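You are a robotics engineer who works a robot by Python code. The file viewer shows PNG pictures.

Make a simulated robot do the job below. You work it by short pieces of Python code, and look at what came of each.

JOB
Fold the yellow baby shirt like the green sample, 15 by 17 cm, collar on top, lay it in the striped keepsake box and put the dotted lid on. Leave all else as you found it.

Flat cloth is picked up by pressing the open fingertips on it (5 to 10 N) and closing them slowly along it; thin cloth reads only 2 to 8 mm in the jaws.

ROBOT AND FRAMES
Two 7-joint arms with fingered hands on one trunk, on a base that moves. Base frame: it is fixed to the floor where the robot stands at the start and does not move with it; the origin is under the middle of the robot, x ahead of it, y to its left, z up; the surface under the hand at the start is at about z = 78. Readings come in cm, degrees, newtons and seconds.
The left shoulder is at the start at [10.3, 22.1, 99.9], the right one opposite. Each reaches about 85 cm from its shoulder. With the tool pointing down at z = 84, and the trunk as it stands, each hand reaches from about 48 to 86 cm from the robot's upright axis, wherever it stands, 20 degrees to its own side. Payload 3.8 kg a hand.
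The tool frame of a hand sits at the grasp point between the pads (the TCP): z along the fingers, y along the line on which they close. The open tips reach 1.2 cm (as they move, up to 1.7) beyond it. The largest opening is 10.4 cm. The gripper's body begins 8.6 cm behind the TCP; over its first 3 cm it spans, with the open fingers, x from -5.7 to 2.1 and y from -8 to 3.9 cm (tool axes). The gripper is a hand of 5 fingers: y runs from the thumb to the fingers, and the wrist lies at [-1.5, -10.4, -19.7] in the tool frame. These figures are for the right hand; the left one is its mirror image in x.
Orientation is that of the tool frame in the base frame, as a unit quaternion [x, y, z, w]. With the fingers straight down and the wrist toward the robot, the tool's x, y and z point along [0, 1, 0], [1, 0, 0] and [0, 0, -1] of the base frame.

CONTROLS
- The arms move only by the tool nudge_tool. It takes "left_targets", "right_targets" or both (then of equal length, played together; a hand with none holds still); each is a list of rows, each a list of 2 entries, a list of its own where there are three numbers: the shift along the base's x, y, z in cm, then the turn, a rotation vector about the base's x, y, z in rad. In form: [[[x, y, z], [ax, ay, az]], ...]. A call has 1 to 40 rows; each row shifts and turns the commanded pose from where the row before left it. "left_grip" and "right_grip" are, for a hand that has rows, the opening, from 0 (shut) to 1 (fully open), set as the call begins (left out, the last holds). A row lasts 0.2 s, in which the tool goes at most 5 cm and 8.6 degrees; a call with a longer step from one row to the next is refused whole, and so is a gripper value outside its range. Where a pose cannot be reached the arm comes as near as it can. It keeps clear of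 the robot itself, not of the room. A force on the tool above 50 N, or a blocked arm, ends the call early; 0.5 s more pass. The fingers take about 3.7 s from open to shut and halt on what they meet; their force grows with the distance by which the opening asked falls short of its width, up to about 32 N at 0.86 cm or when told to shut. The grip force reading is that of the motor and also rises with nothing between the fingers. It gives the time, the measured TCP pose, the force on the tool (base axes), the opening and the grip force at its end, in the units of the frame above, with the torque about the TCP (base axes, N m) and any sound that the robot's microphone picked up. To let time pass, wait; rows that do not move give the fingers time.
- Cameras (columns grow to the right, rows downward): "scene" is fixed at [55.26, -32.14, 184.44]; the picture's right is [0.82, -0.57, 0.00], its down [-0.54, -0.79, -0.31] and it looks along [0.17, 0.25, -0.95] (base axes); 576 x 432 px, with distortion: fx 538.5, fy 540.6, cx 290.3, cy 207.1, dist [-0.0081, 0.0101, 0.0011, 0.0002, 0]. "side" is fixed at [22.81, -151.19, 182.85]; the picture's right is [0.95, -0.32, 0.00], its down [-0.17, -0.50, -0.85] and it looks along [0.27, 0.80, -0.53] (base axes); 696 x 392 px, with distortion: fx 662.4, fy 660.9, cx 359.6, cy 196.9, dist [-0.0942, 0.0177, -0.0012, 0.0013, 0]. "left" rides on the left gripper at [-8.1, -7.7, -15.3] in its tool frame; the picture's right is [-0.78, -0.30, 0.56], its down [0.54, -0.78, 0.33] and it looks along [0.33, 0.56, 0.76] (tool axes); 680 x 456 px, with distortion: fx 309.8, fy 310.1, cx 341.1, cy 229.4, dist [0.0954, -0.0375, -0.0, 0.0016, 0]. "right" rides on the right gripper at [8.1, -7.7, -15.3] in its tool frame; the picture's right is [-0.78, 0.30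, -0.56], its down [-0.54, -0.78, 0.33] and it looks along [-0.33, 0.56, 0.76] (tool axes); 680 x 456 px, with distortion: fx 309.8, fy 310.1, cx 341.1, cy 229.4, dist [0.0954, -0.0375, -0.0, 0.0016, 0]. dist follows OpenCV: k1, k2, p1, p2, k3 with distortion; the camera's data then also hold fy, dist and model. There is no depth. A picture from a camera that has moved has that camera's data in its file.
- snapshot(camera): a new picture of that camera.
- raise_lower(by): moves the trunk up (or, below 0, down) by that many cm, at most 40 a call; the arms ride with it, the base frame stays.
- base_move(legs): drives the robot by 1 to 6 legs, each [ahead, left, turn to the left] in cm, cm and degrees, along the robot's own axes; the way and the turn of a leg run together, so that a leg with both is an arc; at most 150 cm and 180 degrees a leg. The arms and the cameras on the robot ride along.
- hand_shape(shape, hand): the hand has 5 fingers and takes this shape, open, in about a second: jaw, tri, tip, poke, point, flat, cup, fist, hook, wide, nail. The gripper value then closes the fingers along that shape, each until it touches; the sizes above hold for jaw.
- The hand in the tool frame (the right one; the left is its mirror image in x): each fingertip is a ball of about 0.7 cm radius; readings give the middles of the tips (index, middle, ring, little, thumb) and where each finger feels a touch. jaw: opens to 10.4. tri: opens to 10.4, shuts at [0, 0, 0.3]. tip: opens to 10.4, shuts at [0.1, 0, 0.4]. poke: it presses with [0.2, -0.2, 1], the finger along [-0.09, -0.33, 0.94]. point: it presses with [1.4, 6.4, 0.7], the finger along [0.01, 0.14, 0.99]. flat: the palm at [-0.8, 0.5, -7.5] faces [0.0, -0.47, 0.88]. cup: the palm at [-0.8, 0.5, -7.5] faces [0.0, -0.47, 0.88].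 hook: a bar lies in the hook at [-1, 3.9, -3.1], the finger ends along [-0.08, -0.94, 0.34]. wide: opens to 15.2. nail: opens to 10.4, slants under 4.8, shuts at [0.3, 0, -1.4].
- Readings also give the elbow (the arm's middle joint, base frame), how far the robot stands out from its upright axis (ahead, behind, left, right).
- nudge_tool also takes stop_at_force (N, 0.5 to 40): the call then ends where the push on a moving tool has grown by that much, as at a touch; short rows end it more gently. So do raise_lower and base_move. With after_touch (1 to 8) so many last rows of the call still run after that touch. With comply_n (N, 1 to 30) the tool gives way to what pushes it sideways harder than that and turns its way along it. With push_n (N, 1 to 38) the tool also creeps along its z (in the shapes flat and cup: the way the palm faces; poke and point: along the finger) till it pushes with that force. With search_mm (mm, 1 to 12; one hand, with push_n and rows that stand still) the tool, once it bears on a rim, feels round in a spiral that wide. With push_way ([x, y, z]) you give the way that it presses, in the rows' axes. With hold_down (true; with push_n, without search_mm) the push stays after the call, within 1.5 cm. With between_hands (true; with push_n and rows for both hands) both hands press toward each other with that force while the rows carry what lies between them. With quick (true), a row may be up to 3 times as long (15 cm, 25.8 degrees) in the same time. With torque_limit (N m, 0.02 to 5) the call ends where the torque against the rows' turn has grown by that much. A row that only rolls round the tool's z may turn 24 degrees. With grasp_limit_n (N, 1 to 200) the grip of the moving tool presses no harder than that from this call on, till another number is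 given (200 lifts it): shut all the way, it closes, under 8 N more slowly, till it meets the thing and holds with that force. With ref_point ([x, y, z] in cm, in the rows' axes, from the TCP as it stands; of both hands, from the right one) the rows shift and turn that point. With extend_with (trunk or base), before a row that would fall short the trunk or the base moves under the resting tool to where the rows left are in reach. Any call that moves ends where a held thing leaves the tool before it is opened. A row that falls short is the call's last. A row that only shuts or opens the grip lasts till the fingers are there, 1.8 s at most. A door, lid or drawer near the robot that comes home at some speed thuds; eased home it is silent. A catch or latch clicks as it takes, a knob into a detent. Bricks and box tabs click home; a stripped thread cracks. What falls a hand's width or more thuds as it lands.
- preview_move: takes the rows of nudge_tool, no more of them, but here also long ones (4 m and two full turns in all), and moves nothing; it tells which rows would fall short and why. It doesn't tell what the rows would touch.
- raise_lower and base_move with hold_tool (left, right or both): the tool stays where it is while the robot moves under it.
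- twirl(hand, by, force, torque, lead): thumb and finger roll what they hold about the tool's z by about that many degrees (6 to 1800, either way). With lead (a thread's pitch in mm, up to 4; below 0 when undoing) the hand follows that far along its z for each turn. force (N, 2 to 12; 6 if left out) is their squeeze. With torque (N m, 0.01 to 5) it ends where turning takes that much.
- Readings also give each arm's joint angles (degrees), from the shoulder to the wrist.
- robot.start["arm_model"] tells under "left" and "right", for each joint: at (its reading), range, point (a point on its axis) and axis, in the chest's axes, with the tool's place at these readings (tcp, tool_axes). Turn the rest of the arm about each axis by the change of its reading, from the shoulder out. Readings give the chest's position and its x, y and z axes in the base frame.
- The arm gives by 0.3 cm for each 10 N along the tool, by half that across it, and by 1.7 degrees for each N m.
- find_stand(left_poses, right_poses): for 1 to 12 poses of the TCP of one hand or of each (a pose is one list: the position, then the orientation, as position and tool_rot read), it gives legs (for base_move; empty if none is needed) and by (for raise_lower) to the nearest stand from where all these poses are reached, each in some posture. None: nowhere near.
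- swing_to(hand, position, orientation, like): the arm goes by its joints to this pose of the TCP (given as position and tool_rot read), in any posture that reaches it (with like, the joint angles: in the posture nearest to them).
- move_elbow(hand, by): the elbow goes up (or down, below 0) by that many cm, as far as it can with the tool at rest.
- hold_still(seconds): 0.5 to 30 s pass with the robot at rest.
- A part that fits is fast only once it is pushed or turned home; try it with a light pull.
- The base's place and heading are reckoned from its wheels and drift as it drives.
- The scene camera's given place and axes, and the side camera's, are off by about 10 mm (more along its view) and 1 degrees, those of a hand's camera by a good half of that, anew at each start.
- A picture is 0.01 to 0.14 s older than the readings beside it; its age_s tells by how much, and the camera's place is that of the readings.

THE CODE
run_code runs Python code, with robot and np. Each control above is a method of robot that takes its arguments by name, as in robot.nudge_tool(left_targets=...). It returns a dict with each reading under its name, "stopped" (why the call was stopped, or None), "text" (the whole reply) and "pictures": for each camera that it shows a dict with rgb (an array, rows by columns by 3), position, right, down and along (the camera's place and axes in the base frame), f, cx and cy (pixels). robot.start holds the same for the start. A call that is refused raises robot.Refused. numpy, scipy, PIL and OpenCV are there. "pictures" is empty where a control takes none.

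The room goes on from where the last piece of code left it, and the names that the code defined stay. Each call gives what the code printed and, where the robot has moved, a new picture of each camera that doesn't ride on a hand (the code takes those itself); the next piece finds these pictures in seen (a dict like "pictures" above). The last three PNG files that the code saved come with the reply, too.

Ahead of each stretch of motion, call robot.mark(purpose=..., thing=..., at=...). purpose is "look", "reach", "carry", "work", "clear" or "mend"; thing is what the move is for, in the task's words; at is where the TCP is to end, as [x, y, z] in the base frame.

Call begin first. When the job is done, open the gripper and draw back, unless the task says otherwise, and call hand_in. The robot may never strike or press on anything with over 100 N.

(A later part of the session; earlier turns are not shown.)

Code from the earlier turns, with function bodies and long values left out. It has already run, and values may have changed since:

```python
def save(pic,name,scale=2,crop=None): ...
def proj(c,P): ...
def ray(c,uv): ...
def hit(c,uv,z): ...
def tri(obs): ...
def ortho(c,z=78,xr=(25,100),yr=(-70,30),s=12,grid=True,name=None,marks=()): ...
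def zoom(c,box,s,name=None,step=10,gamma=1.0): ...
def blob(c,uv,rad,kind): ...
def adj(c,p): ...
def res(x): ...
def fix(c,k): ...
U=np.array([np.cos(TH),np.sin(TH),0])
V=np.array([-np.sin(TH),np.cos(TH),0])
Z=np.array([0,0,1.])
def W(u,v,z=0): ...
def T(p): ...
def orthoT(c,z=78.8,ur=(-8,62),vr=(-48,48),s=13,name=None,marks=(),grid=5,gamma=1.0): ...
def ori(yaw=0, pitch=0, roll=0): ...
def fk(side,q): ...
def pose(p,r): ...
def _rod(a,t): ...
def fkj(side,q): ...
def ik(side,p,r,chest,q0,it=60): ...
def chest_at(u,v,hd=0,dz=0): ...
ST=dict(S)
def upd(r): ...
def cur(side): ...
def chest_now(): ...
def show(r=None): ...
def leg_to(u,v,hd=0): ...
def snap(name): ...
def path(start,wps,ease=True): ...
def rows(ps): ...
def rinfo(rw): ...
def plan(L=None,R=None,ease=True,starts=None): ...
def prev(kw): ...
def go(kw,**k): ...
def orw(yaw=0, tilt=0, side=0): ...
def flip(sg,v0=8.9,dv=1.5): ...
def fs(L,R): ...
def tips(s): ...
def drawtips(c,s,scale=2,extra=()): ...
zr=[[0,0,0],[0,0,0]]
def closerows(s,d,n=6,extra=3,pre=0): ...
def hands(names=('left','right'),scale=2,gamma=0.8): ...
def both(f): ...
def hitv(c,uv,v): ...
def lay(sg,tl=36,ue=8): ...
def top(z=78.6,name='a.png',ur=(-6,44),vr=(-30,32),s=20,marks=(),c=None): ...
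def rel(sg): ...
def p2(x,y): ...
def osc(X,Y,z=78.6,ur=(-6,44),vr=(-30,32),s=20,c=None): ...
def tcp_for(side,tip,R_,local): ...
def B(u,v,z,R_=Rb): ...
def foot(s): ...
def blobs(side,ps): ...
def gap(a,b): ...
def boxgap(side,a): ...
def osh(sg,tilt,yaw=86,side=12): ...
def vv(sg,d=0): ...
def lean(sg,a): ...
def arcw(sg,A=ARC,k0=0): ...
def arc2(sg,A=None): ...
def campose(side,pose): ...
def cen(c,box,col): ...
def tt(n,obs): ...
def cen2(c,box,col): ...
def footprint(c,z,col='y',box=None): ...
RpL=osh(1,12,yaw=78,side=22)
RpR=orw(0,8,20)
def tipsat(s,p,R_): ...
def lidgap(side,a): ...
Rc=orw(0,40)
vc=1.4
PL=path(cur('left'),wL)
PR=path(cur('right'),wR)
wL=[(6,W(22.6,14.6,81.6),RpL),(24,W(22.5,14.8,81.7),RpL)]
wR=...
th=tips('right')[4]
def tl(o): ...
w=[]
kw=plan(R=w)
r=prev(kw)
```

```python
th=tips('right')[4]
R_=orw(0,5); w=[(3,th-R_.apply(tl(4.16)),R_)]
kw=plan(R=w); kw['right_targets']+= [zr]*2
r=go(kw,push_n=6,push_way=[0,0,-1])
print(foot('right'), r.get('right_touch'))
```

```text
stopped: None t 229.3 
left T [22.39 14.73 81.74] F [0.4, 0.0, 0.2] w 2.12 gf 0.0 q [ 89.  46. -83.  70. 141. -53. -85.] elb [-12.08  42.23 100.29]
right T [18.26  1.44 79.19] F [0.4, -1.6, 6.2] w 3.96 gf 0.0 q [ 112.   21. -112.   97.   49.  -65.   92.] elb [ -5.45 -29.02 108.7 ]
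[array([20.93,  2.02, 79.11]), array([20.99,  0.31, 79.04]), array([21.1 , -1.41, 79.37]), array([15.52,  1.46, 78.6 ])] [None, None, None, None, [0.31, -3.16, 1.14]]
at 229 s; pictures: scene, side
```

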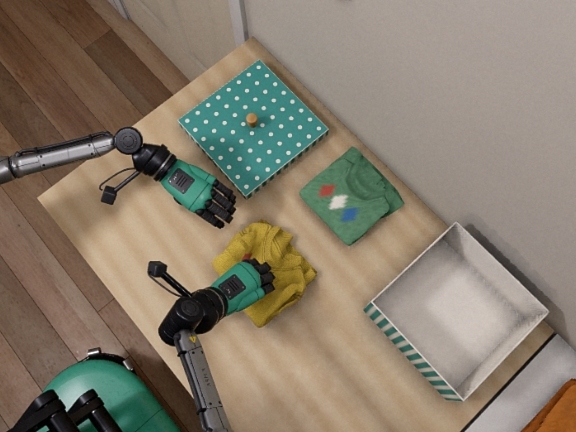

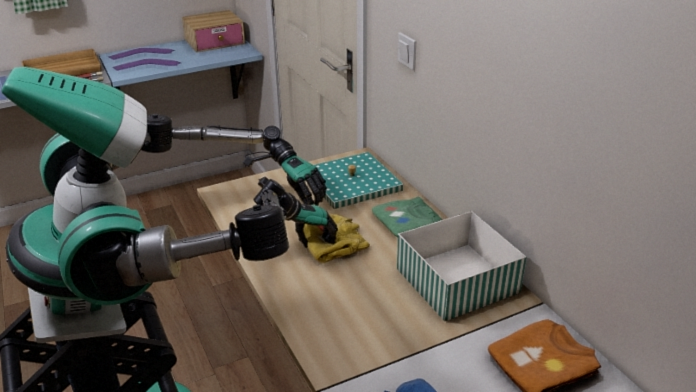

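```python
rw=[[[round(float(x),3) for x in U*1.9/7],[round(float(x),4) for x in -V*np.radians(1.0)]]]*7+[zr]*2
r=go(dict(right_targets=rw),right_grip=0,push_n=6,push_way=[0,0,-1])
print(foot('right'), r.get('right_touch'))
cl,cr=hands(); top(name='t.png',z=80.5,ur=(8,44),vr=(-18,22),s=24)
```

```text
stopped: None t 231.6 
left T [22.39 14.76 81.77] F [0.6, -0.1, 0.2] w 2.12 gf 0.0 q [ 89.  46. -83.  70. 141. -53. -85.] elb [-12.08  42.23 100.29]
right T [20.08  1.51 79.37] F [-1.0, -0.1, 5.8] w 0.18 gf 31.8 q [ 111.   20. -113.   97.   40.  -65.   97.] elb [ -5.31 -28.76 108.1 ]
[array([20.73,  2.23, 79.11]), array([20.75,  0.09, 79.04]), array([20.23, -1.35, 79.3 ]), array([18.9 ,  1.46, 78.92])] None
at 233 s; pictures: scene, side, a.png, b.png, t.png
```

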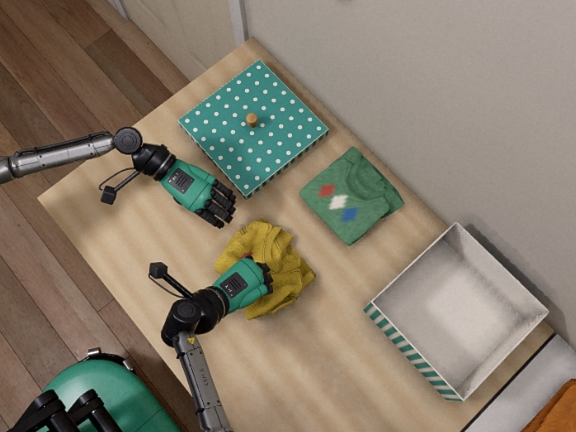

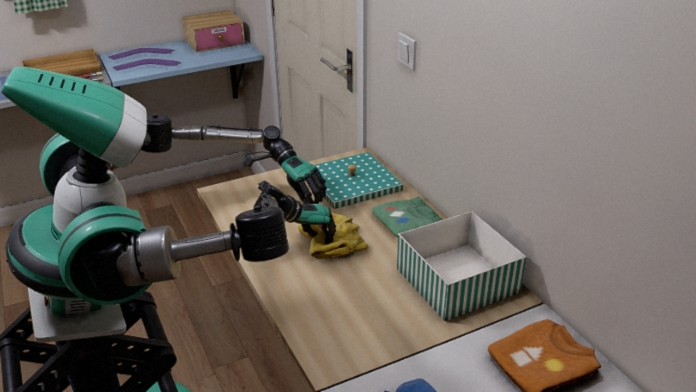

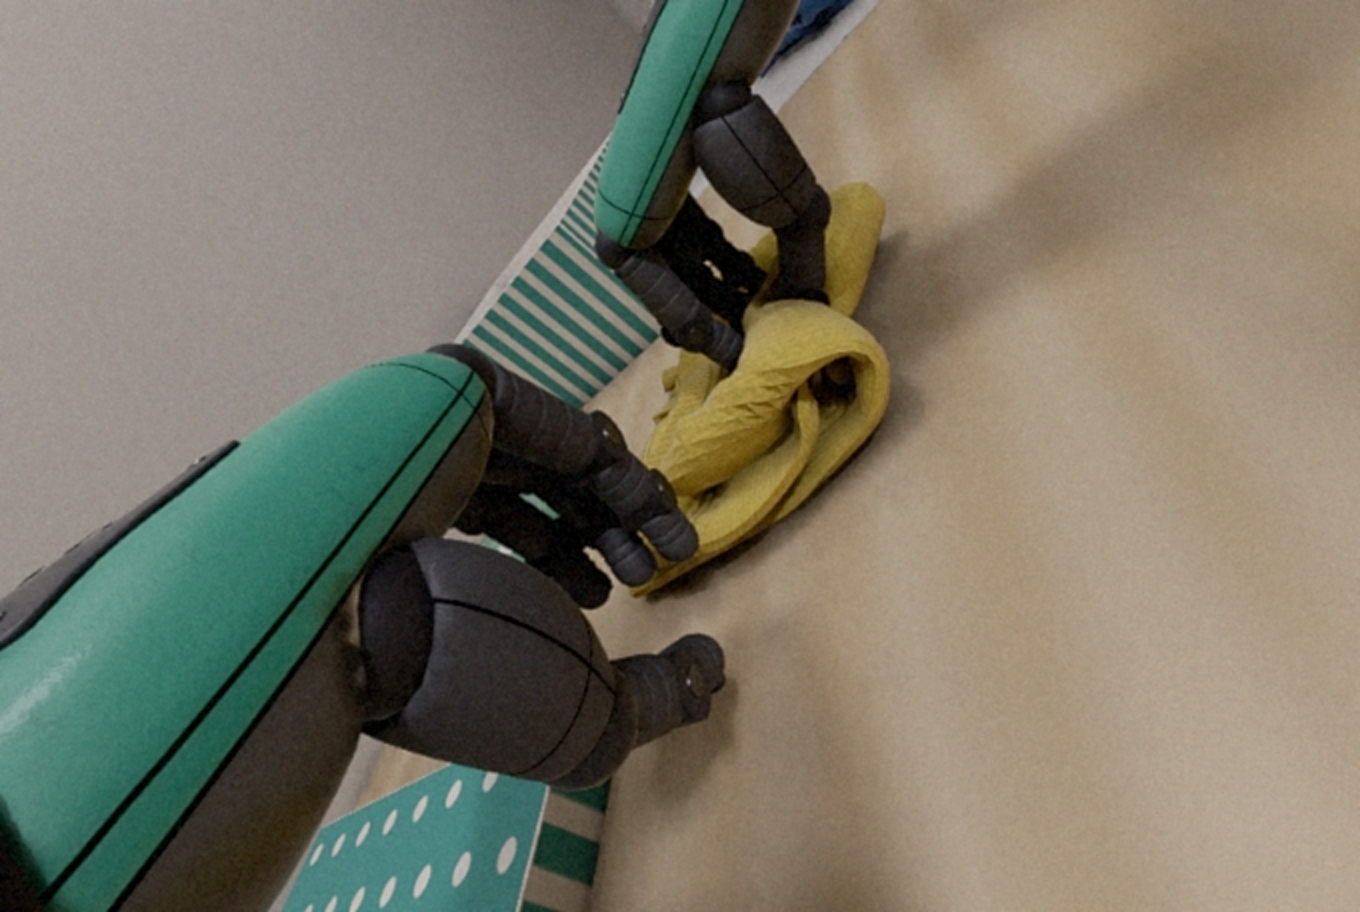

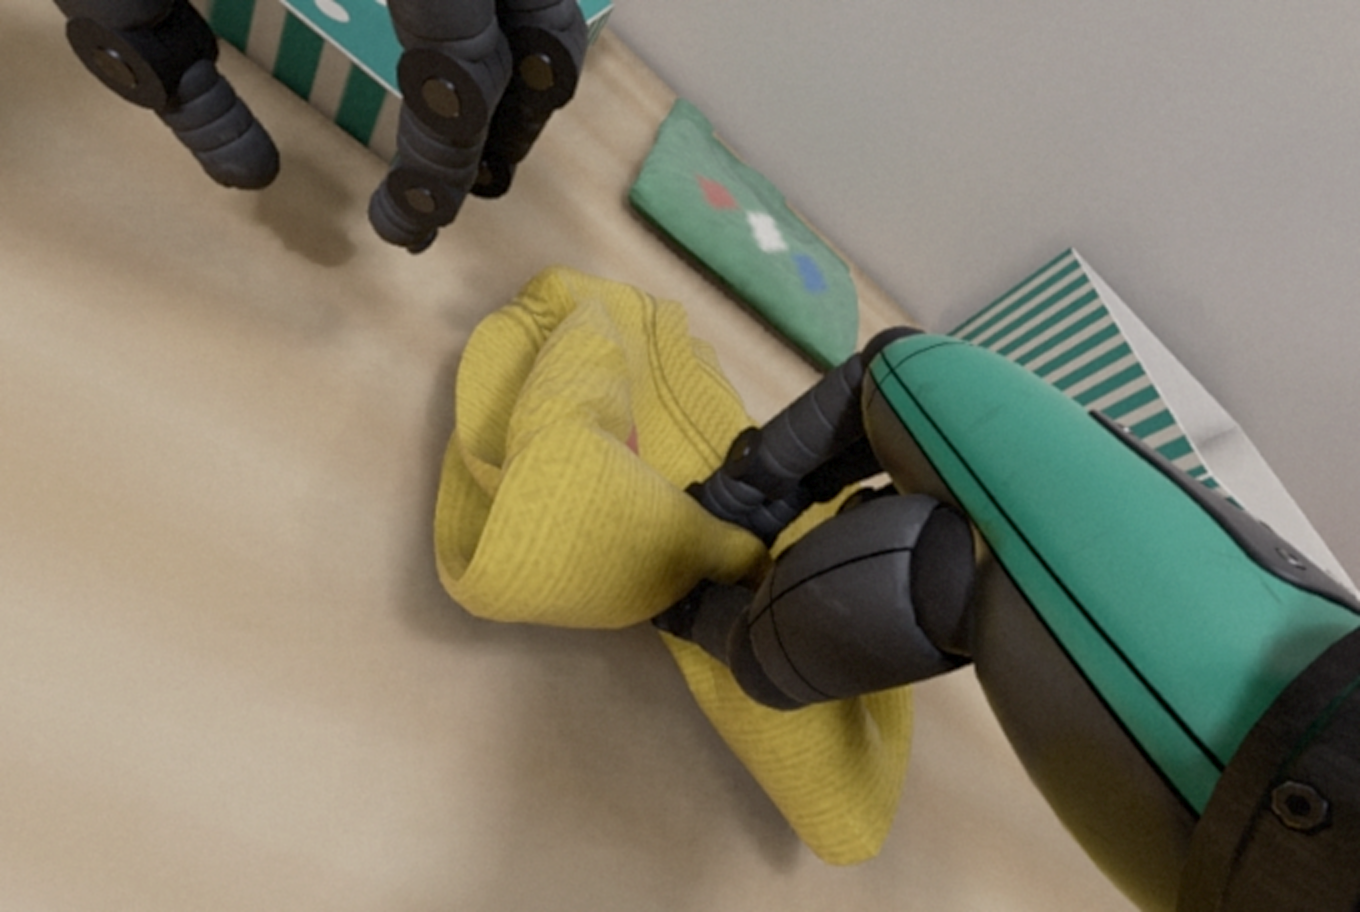

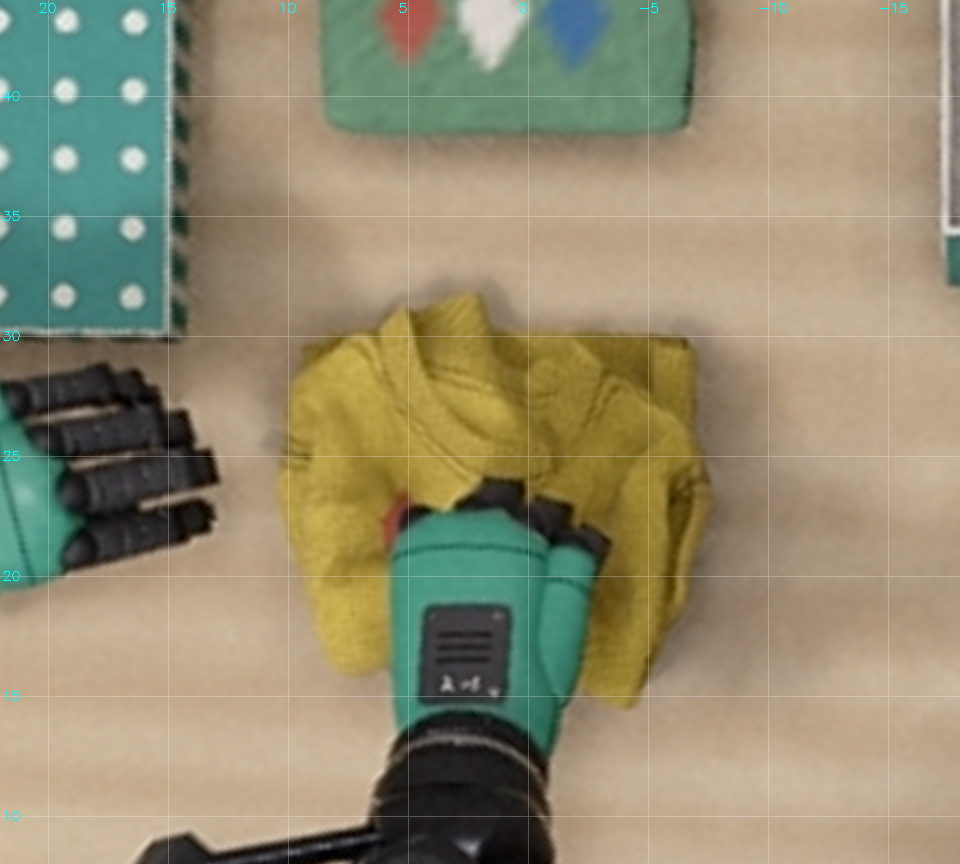

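```python
wR=[(5,W(20.4,1.2,82.2),orw(0,18)),(12,W(21.5,0.3,88.0),orw(0,30))]
kw=plan(R=wR); r=prev(kw)
print(min(gap(cur('left'),b) for b in path(cur('right'),wR)))
if 'every row is in reach' in r['text']:
    robot.mark(purpose='carry',thing='folded yellow baby shirt',at=[float(x) for x in W(40.7,-28.3,79.6)])
    go(kw)
    cl,cr=hands(); sd=snap('side'); zoom(sd,(270,160,420,280),7,'c.png',gamma=0.8)
```

```text
{'right_targets': (12, np.float64(1.14), np.float64(2.3))}
every row is in reach
right fingertips at the last pose, as now bent (base frame): [[61.4, -11.5, 87.5], [61.8, -13.4, 87.4], [61.3, -15.1, 87.6], [61.0, -16.6, 88.8], [59.9, -12.4, 86.8]]
7.8042495978083535
stopped: None t 236.0 
left T [22.48 14.75 81.69] F [0.5, 0.0, 0.1] w 2.12 gf 0.0 q [ 89.  46. -83.  70. 141. -53. -85.] elb [-12.08  42.23 100.29]
right T [21.53  0.21 87.63] F [0.2, -0.2, -0.5] w 0.0 gf 31.9 q [ 117.   25. -113.  107.   25.  -72.  105.] elb [ -6.34 -30.91 110.69]
at 236 s; pictures: scene, side, a.png, b.png, c.png
```

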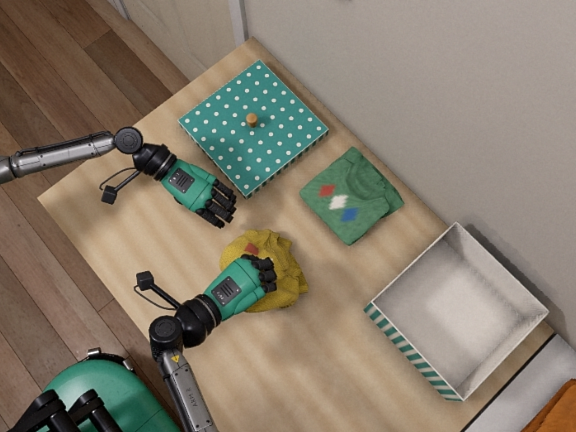

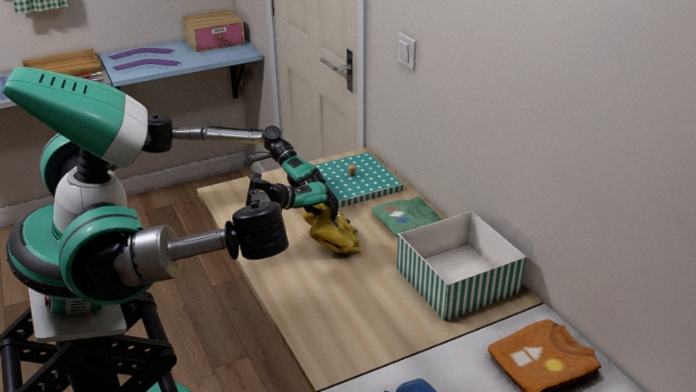

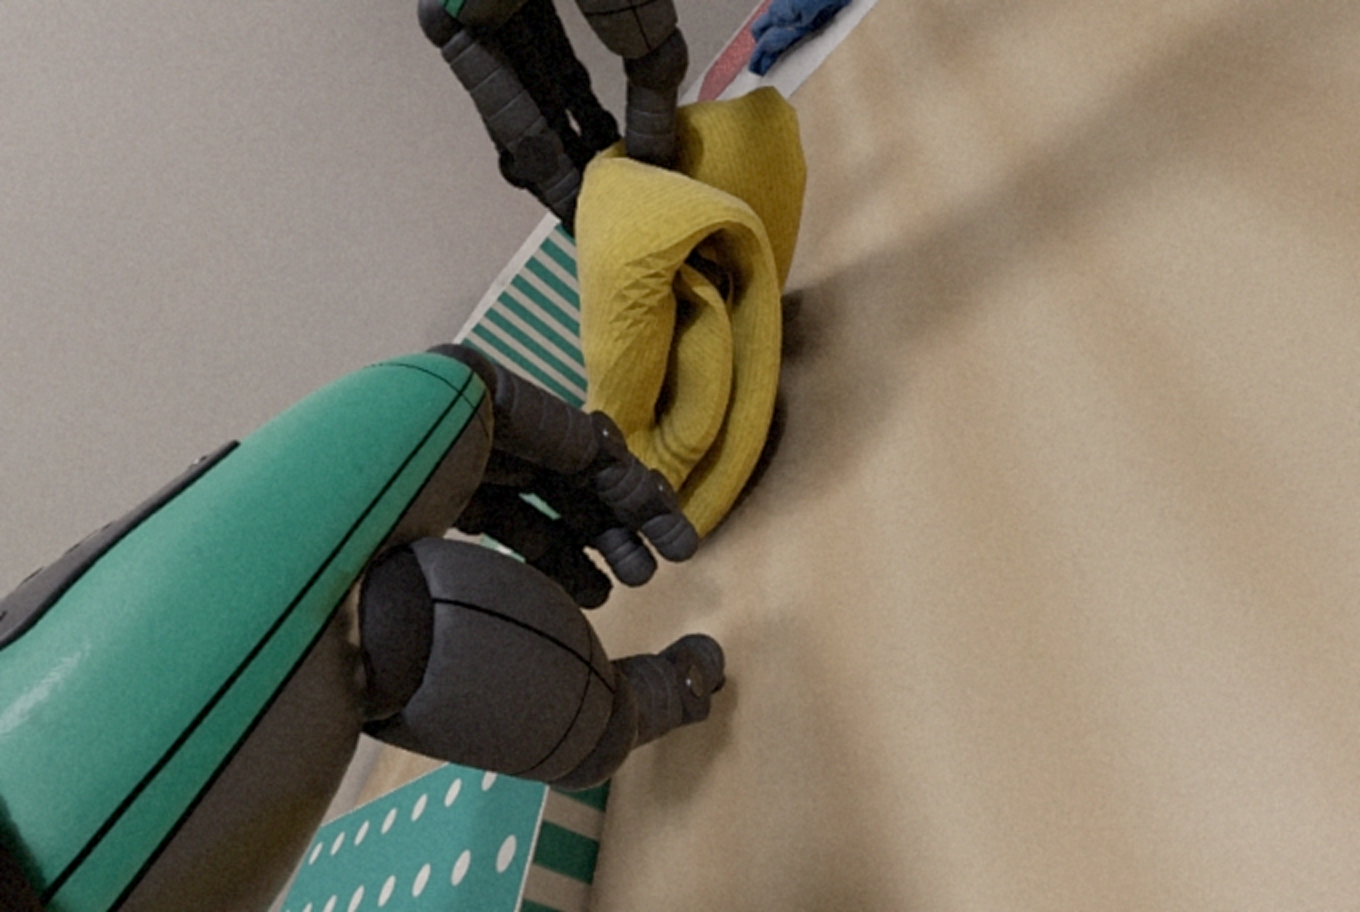

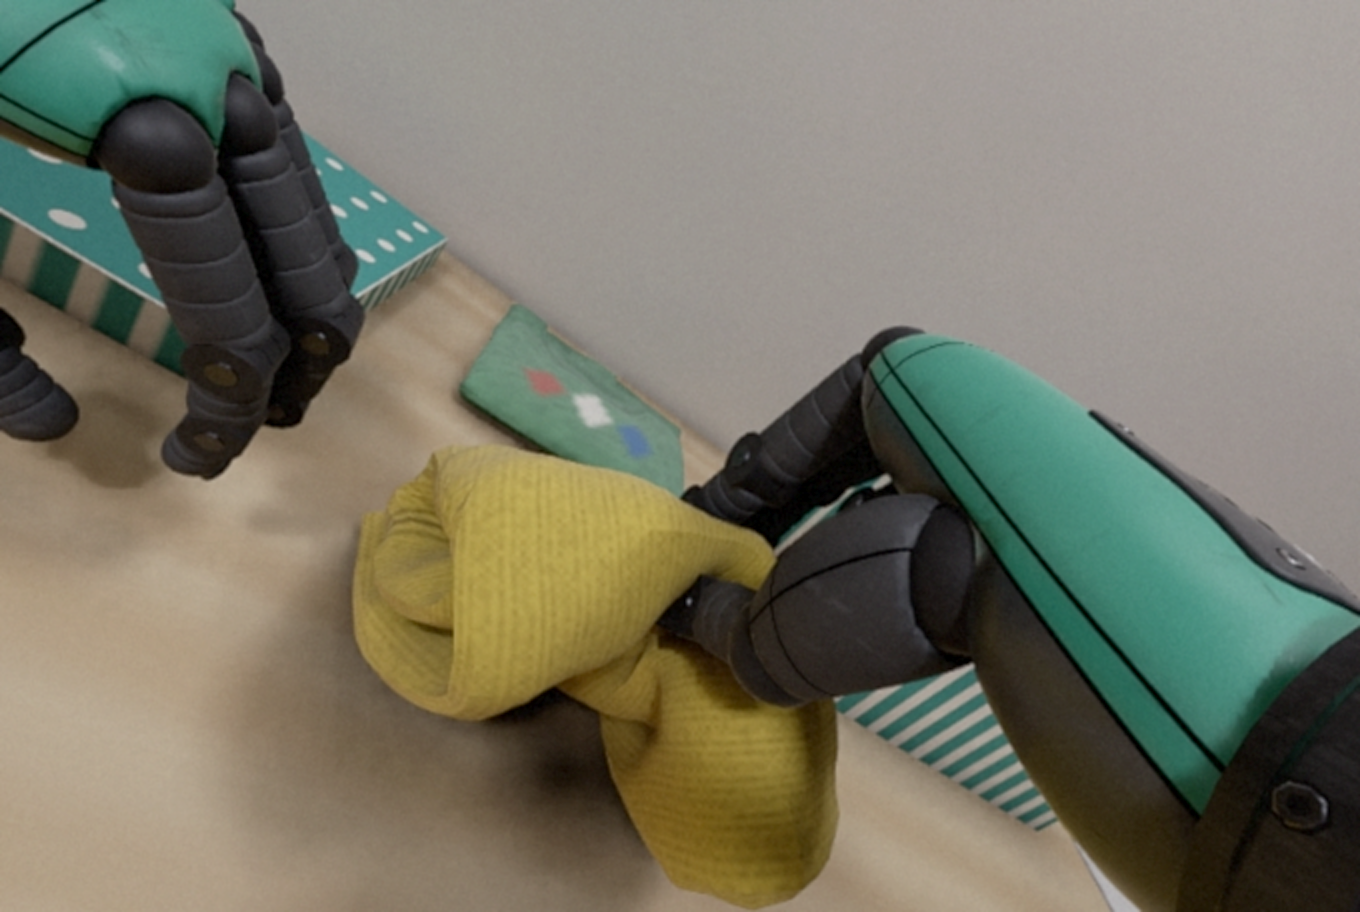

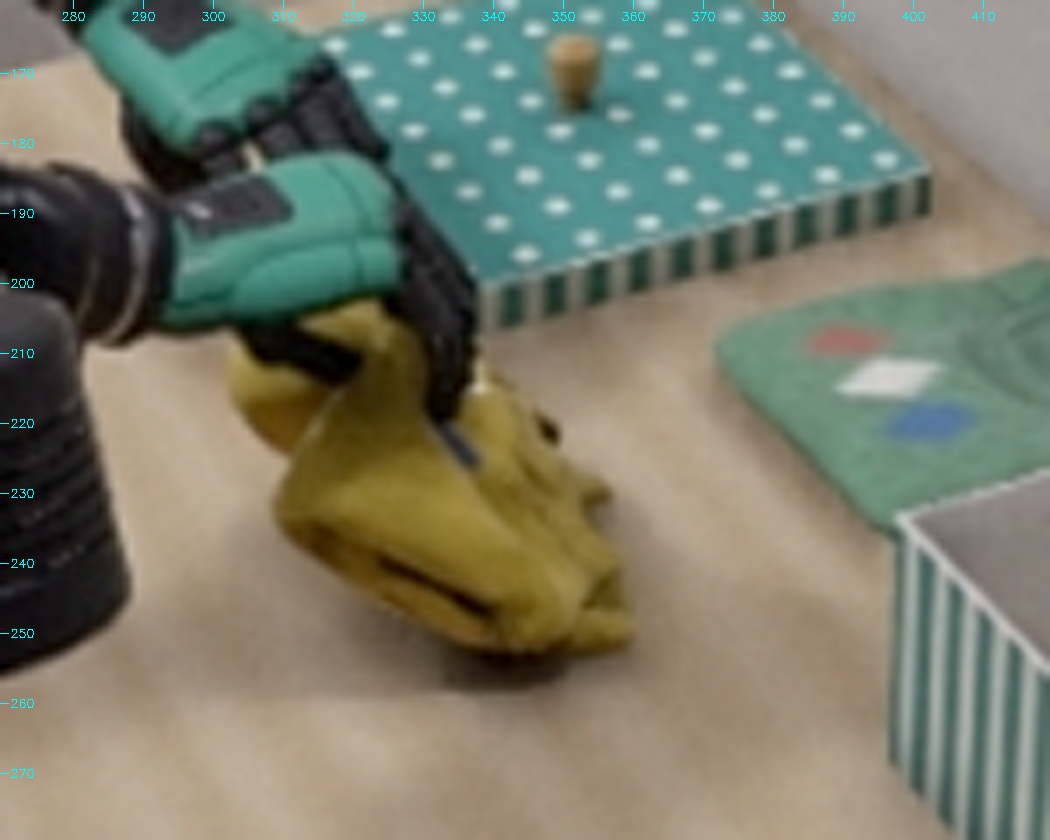

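```python
wR=[(7,W(22.2,-1.0,95),orw(0,35)),(18,W(25,-6.5,104.5),orw(0,40))]
wL=[(6,W(22.8,19,86.5),osh(1,8,yaw=62,side=14)),(18,W(29,29,97),orw(-25))]
kw=plan(L=wL,R=wR); r=prev(kw)
PL=path(cur('left'),wL); PR=path(cur('right'),wR)
g=min(gap(a,b) for a,b in zip(PL,PR)); print(g,min(lidgap('left',a) for a in PL))
if 'every row is in reach' in r['text'] and g>3:
    robot.mark(purpose='carry',thing='folded yellow baby shirt',at=[float(x) for x in W(40.7,-28.3,79.6)])
    go(kw,left_grip=0.45)
    cl,cr=hands(); sd=snap('side'); zoom(sd,(280,120,430,260),7,'c.png',gamma=0.8)
```

```text
{'left_targets': (18, np.float64(1.76), np.float64(4.6)), 'right_targets': (18, np.float64(1.42), np.float64(1.0))}
every row is in reach
left fingertips at the last pose, as now bent (base frame): [[65.3, 16.1, 96.6], [65.9, 17.7, 96.6], [66.4, 19.3, 96.9], [67.0, 20.7, 98.2], [62.0, 17.7, 96.7]]
right fingertips at the last pose, as now bent (base frame): [[65.9, -17.7, 104.5], [66.2, -19.4, 104.4], [65.7, -21.2, 104.4], [65.2, -22.7, 105.5], [64.6, -18.5, 103.5]]
10.19516382215127 4.36545824883229
stopped: None t 240.1 
left T [29.01 28.98 97.02] F [-0.3, 0.3, -0.3] w 4.56 gf 0.0 q [ 123.   44. -103.   62.  108.  -60.  -10.] elb [-11.64  41.25 112.71]
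right T [ 25.02  -6.48 104.51] F [0.1, -0.1, -0.6] w 0.0 gf 32.3 q [ 131.   38. -109.  110.   30.  -66.   93.] elb [-11.16 -36.86 116.4 ]
at 241 s; pictures: scene, side, a.png, b.png, c.png
```

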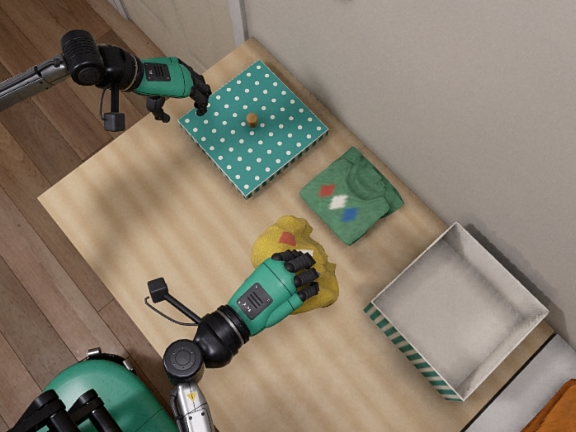

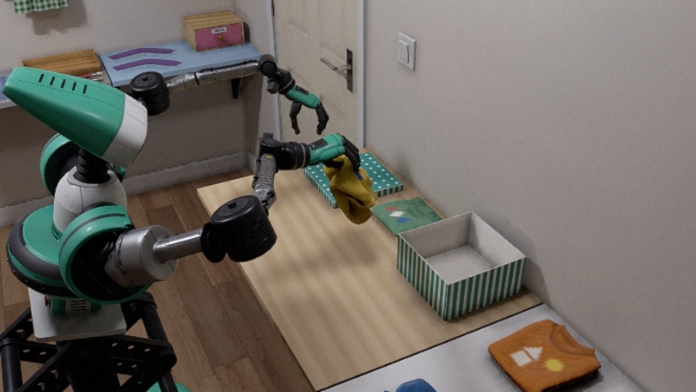

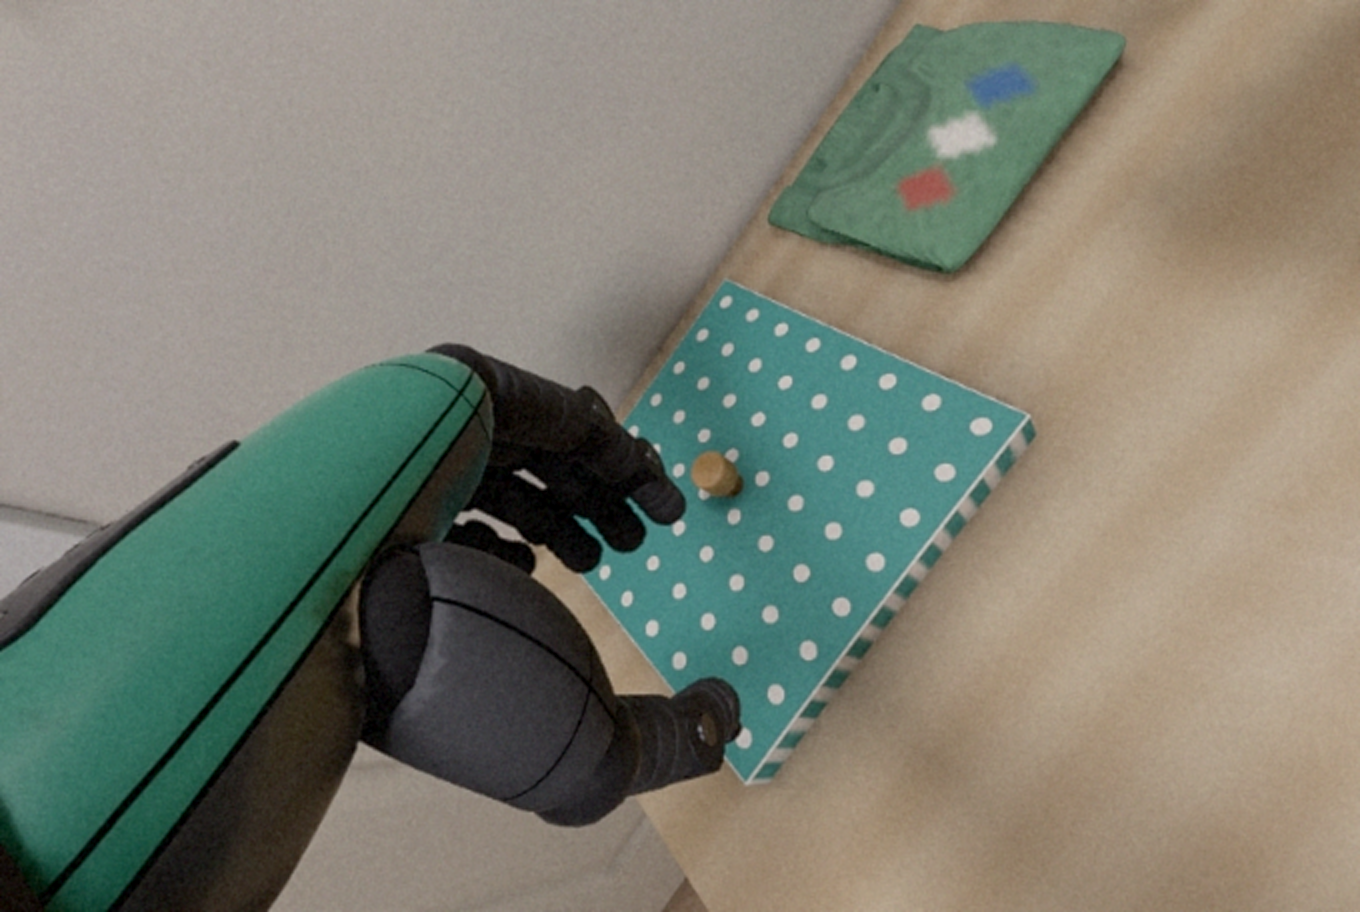

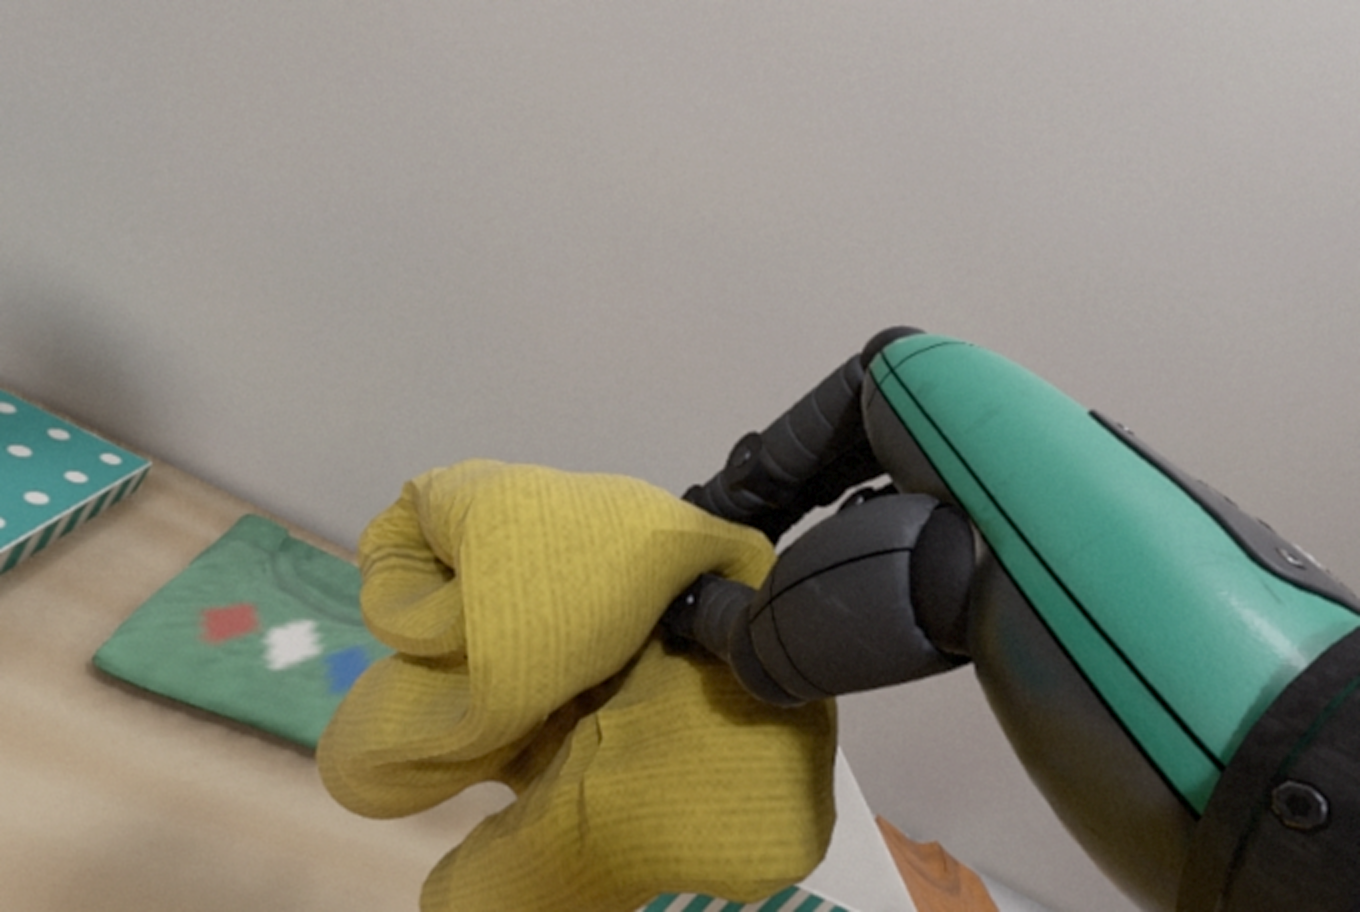

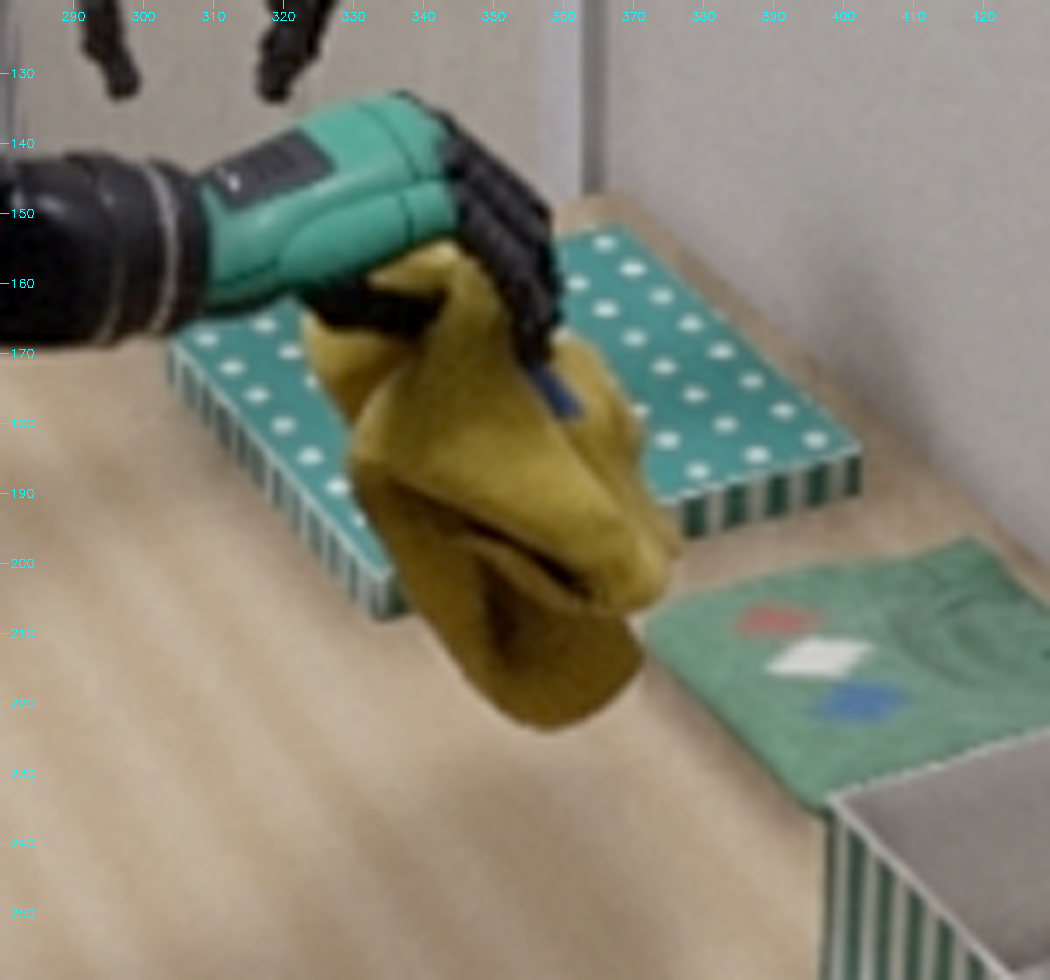

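```python
sc=snap('scene'); zoom(sc,(230,195,360,325),7,'a.png',gamma=0.7)
zoom(cr,(120,200,460,456),4,'b.png',step=20,gamma=0.55)
def rayT(c,uv,zs): return [T(hit(c,uv,z)).round(1).tolist() for z in zs]
print('side lowest',rayT(sd,(358,224),(88,90,92,94,96)))
print('side lobe tip',rayT(sd,(371,213),(88,90,92,94,96)))
print('side shoulder',rayT(sd,(370,206),(92,94,96,98)))
print('side foldR',rayT(sd,(330,185),(98,100,102,104)))
print('R lobeL',rayT(cr,p2(330,790),(90,92,94,96)))
print('R lobeR',rayT(cr,p2(425,890),(90,92,94,96)))
print('R notch',rayT(cr,p2(505,785),(90,92,94,96)))
print(T(cr['position']))
```

```text
side lowest [[26.5, -7.8, 88.0], [25.2, -10.4, 90.0], [23.8, -13.0, 92.0], [22.5, -15.6, 94.0], [21.2, -18.2, 96.0]]
side lobe tip [[31.8, -4.8, 88.0], [30.4, -7.5, 90.0], [29.0, -10.1, 92.0], [27.5, -12.8, 94.0], [26.1, -15.5, 96.0]]
side shoulder [[30.2, -7.2, 92.0], [28.8, -9.9, 94.0], [27.3, -12.6, 96.0], [25.8, -15.4, 98.0]]
side foldR [[21.5, -2.2, 98.0], [20.1, -5.3, 100.0], [18.8, -8.3, 102.0], [17.4, -11.4, 104.0]]
R lobeL [[27.0, -2.2, 90.0], [25.3, -1.8, 92.0], [23.6, -1.4, 94.0], [21.9, -1.0, 96.0]]
R lobeR [[24.9, -6.4, 90.0], [23.4, -5.6, 92.0], [21.8, -4.8, 94.0], [20.3, -4.0, 96.0]]
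R notch [[29.9, -8.7, 90.0], [27.9, -7.7, 92.0], [26.0, -6.7, 94.0], [24.0, -5.7, 96.0]]
[  8.92   2.05 111.18]
at 241 s; pictures: a.png, b.png
```

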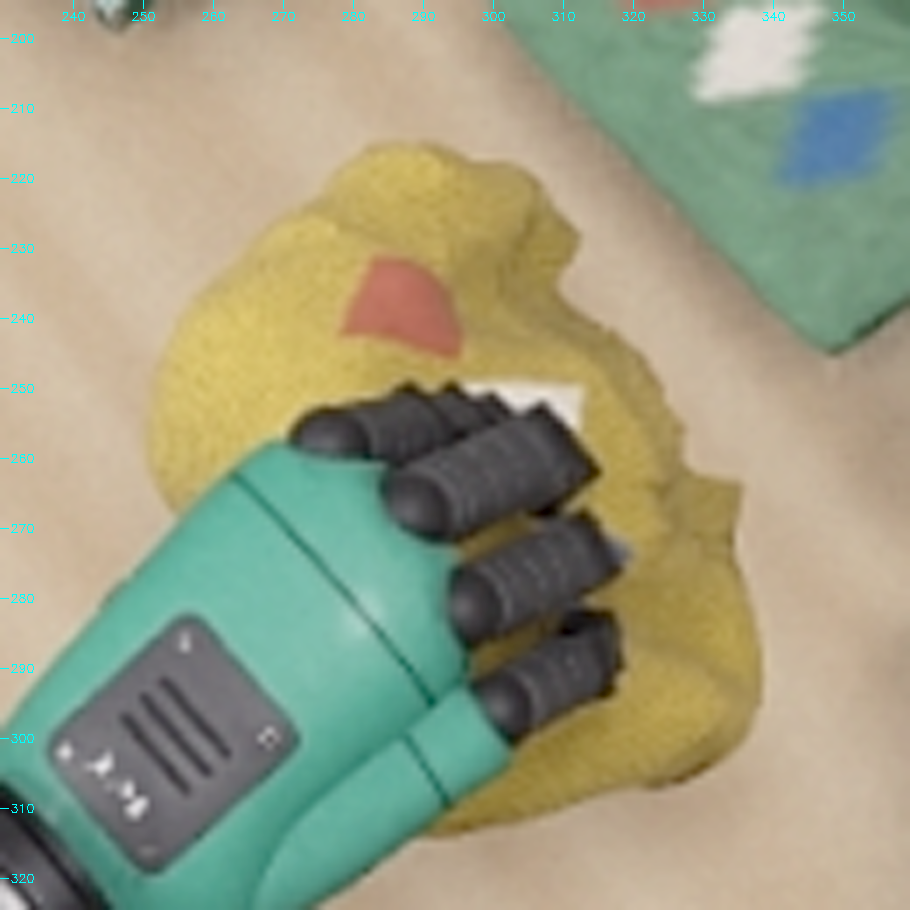

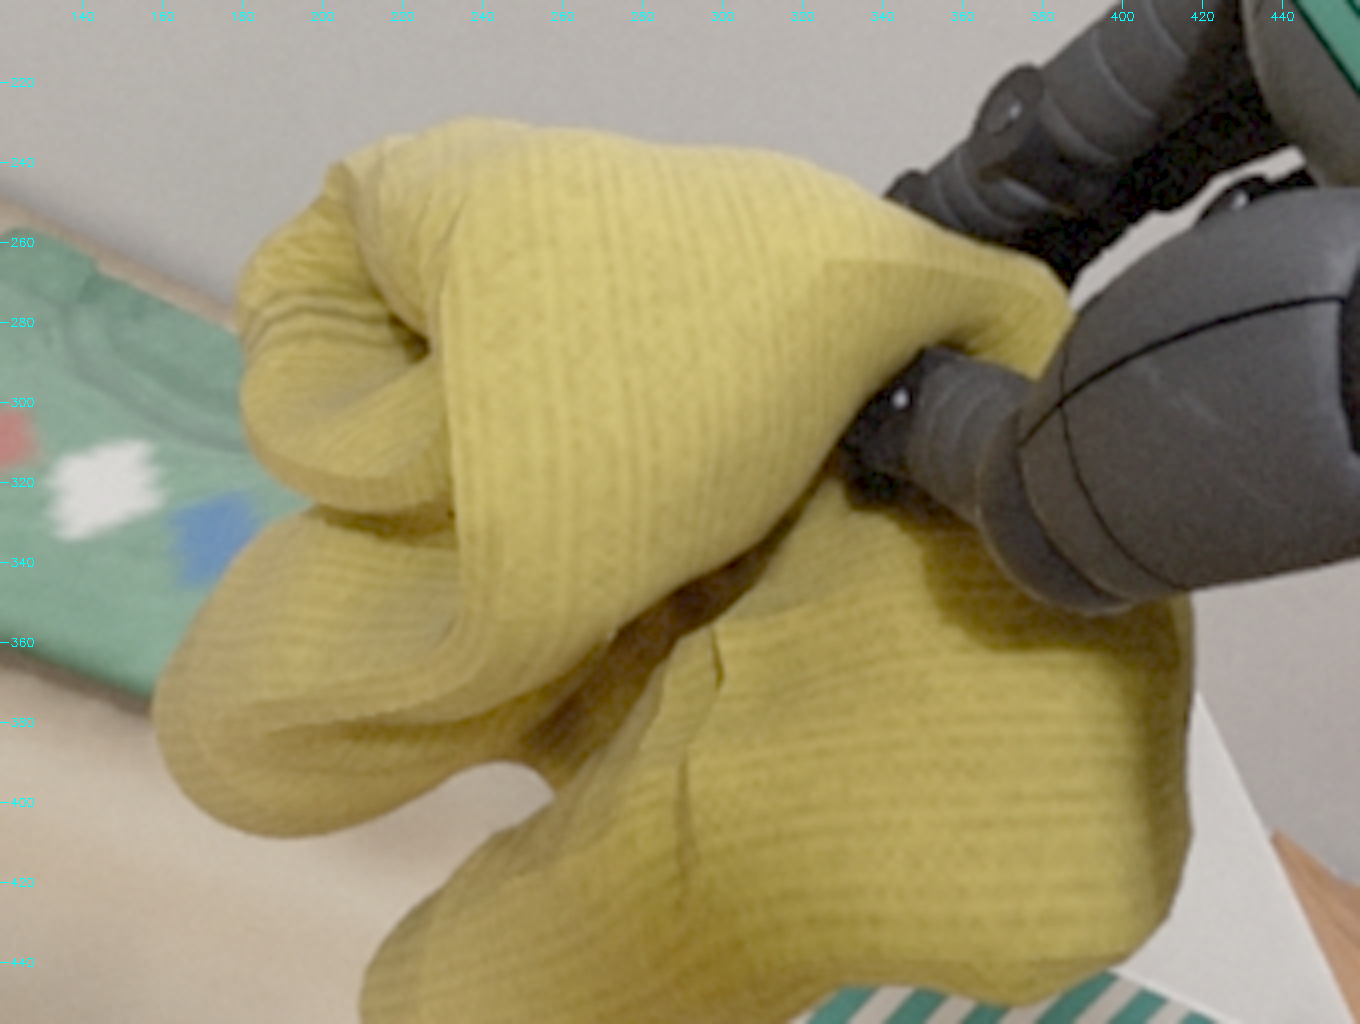

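```python
print('collar',[rayT(sc,uv,(94,96,98)) for uv in((335,264),(312,228))], rayT(sd,(377,197),(90,94,96,98)))
lg=leg_to(-33,0.6,0); print(lg)
robot.mark(purpose='carry',thing='folded yellow baby shirt',at=[float(x) for x in W(39.5,-28.3,79.6)])
r=upd(robot.base_move(legs=[lg])); show(r); print(r['robot x, y, heading'],T(np.r_[r['robot x, y, heading'][:2],0]))
wR=[(5,W(37,-12,106.6),orw(0,40)),(16,W(45.8,-28.3,106.3),orw(0,40))]
kw=plan(R=wR); r=prev(kw)
if 'every row is in reach' in r['text']:
    go(kw)
    cl,cr=hands(); sd=snap('side'); zoom(sd,(390,150,560,330),6,'c.png',gamma=0.8)
```

```text
collar [[[31.5, -9.0, 94.0], [31.1, -9.2, 96.0], [30.7, -9.4, 98.0]], [[32.8, -1.7, 94.0], [32.4, -2.0, 96.0], [32.0, -2.4, 98.0]]] [[35.4, -1.4, 90.0], [32.3, -7.0, 94.0], [30.8, -9.8, 96.0], [29.2, -12.6, 98.0]]
[8.74, -0.02, 0.0]
stopped: None t 243.1 
left T [37.61 28.93 97.16] F [-0.6, 0.2, 0.3] w 4.56 gf 0.0 q [ 123.   44. -103.   62.  108.  -60.  -10.] elb [ -2.94  41.27 112.68]
right T [ 33.58  -6.59 104.59] F [-0.2, -0.3, -0.6] w 0.0 gf 32.4 q [ 131.   38. -109.  110.   30.  -66.   93.] elb [ -2.47 -36.87 116.4 ]
[6.86, -19.89, 8.3] [-32.89   0.76   0.  ]
{'right_targets': (16, np.float64(2.25), np.float64(0.2))}
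every row is in reach
right fingertips at the last pose, as now bent (base frame): [[89.8, -36.1, 106.3], [90.1, -38.0, 106.1], [89.6, -39.7, 106.1], [89.1, -41.2, 107.2], [88.4, -36.9, 105.4]]
stopped: None t 247.2 
left T [37.77 28.92 97.08] F [0.0, -0.1, 0.1] w 4.56 gf 0.1 q [ 123.   44. -103.   62.  108.  -60.  -10.] elb [ -2.82  41.24 112.9 ]
right T [ 45.94 -28.25 106.13] F [0.3, -0.1, -0.3] w 0.0 gf 31.9 q [ 129.   50. -114.   79.   43.  -29.   67.] elb [ -5.49 -41.56 114.09]
at 249 s; pictures: scene, side, a.png, b.png, c.png
```

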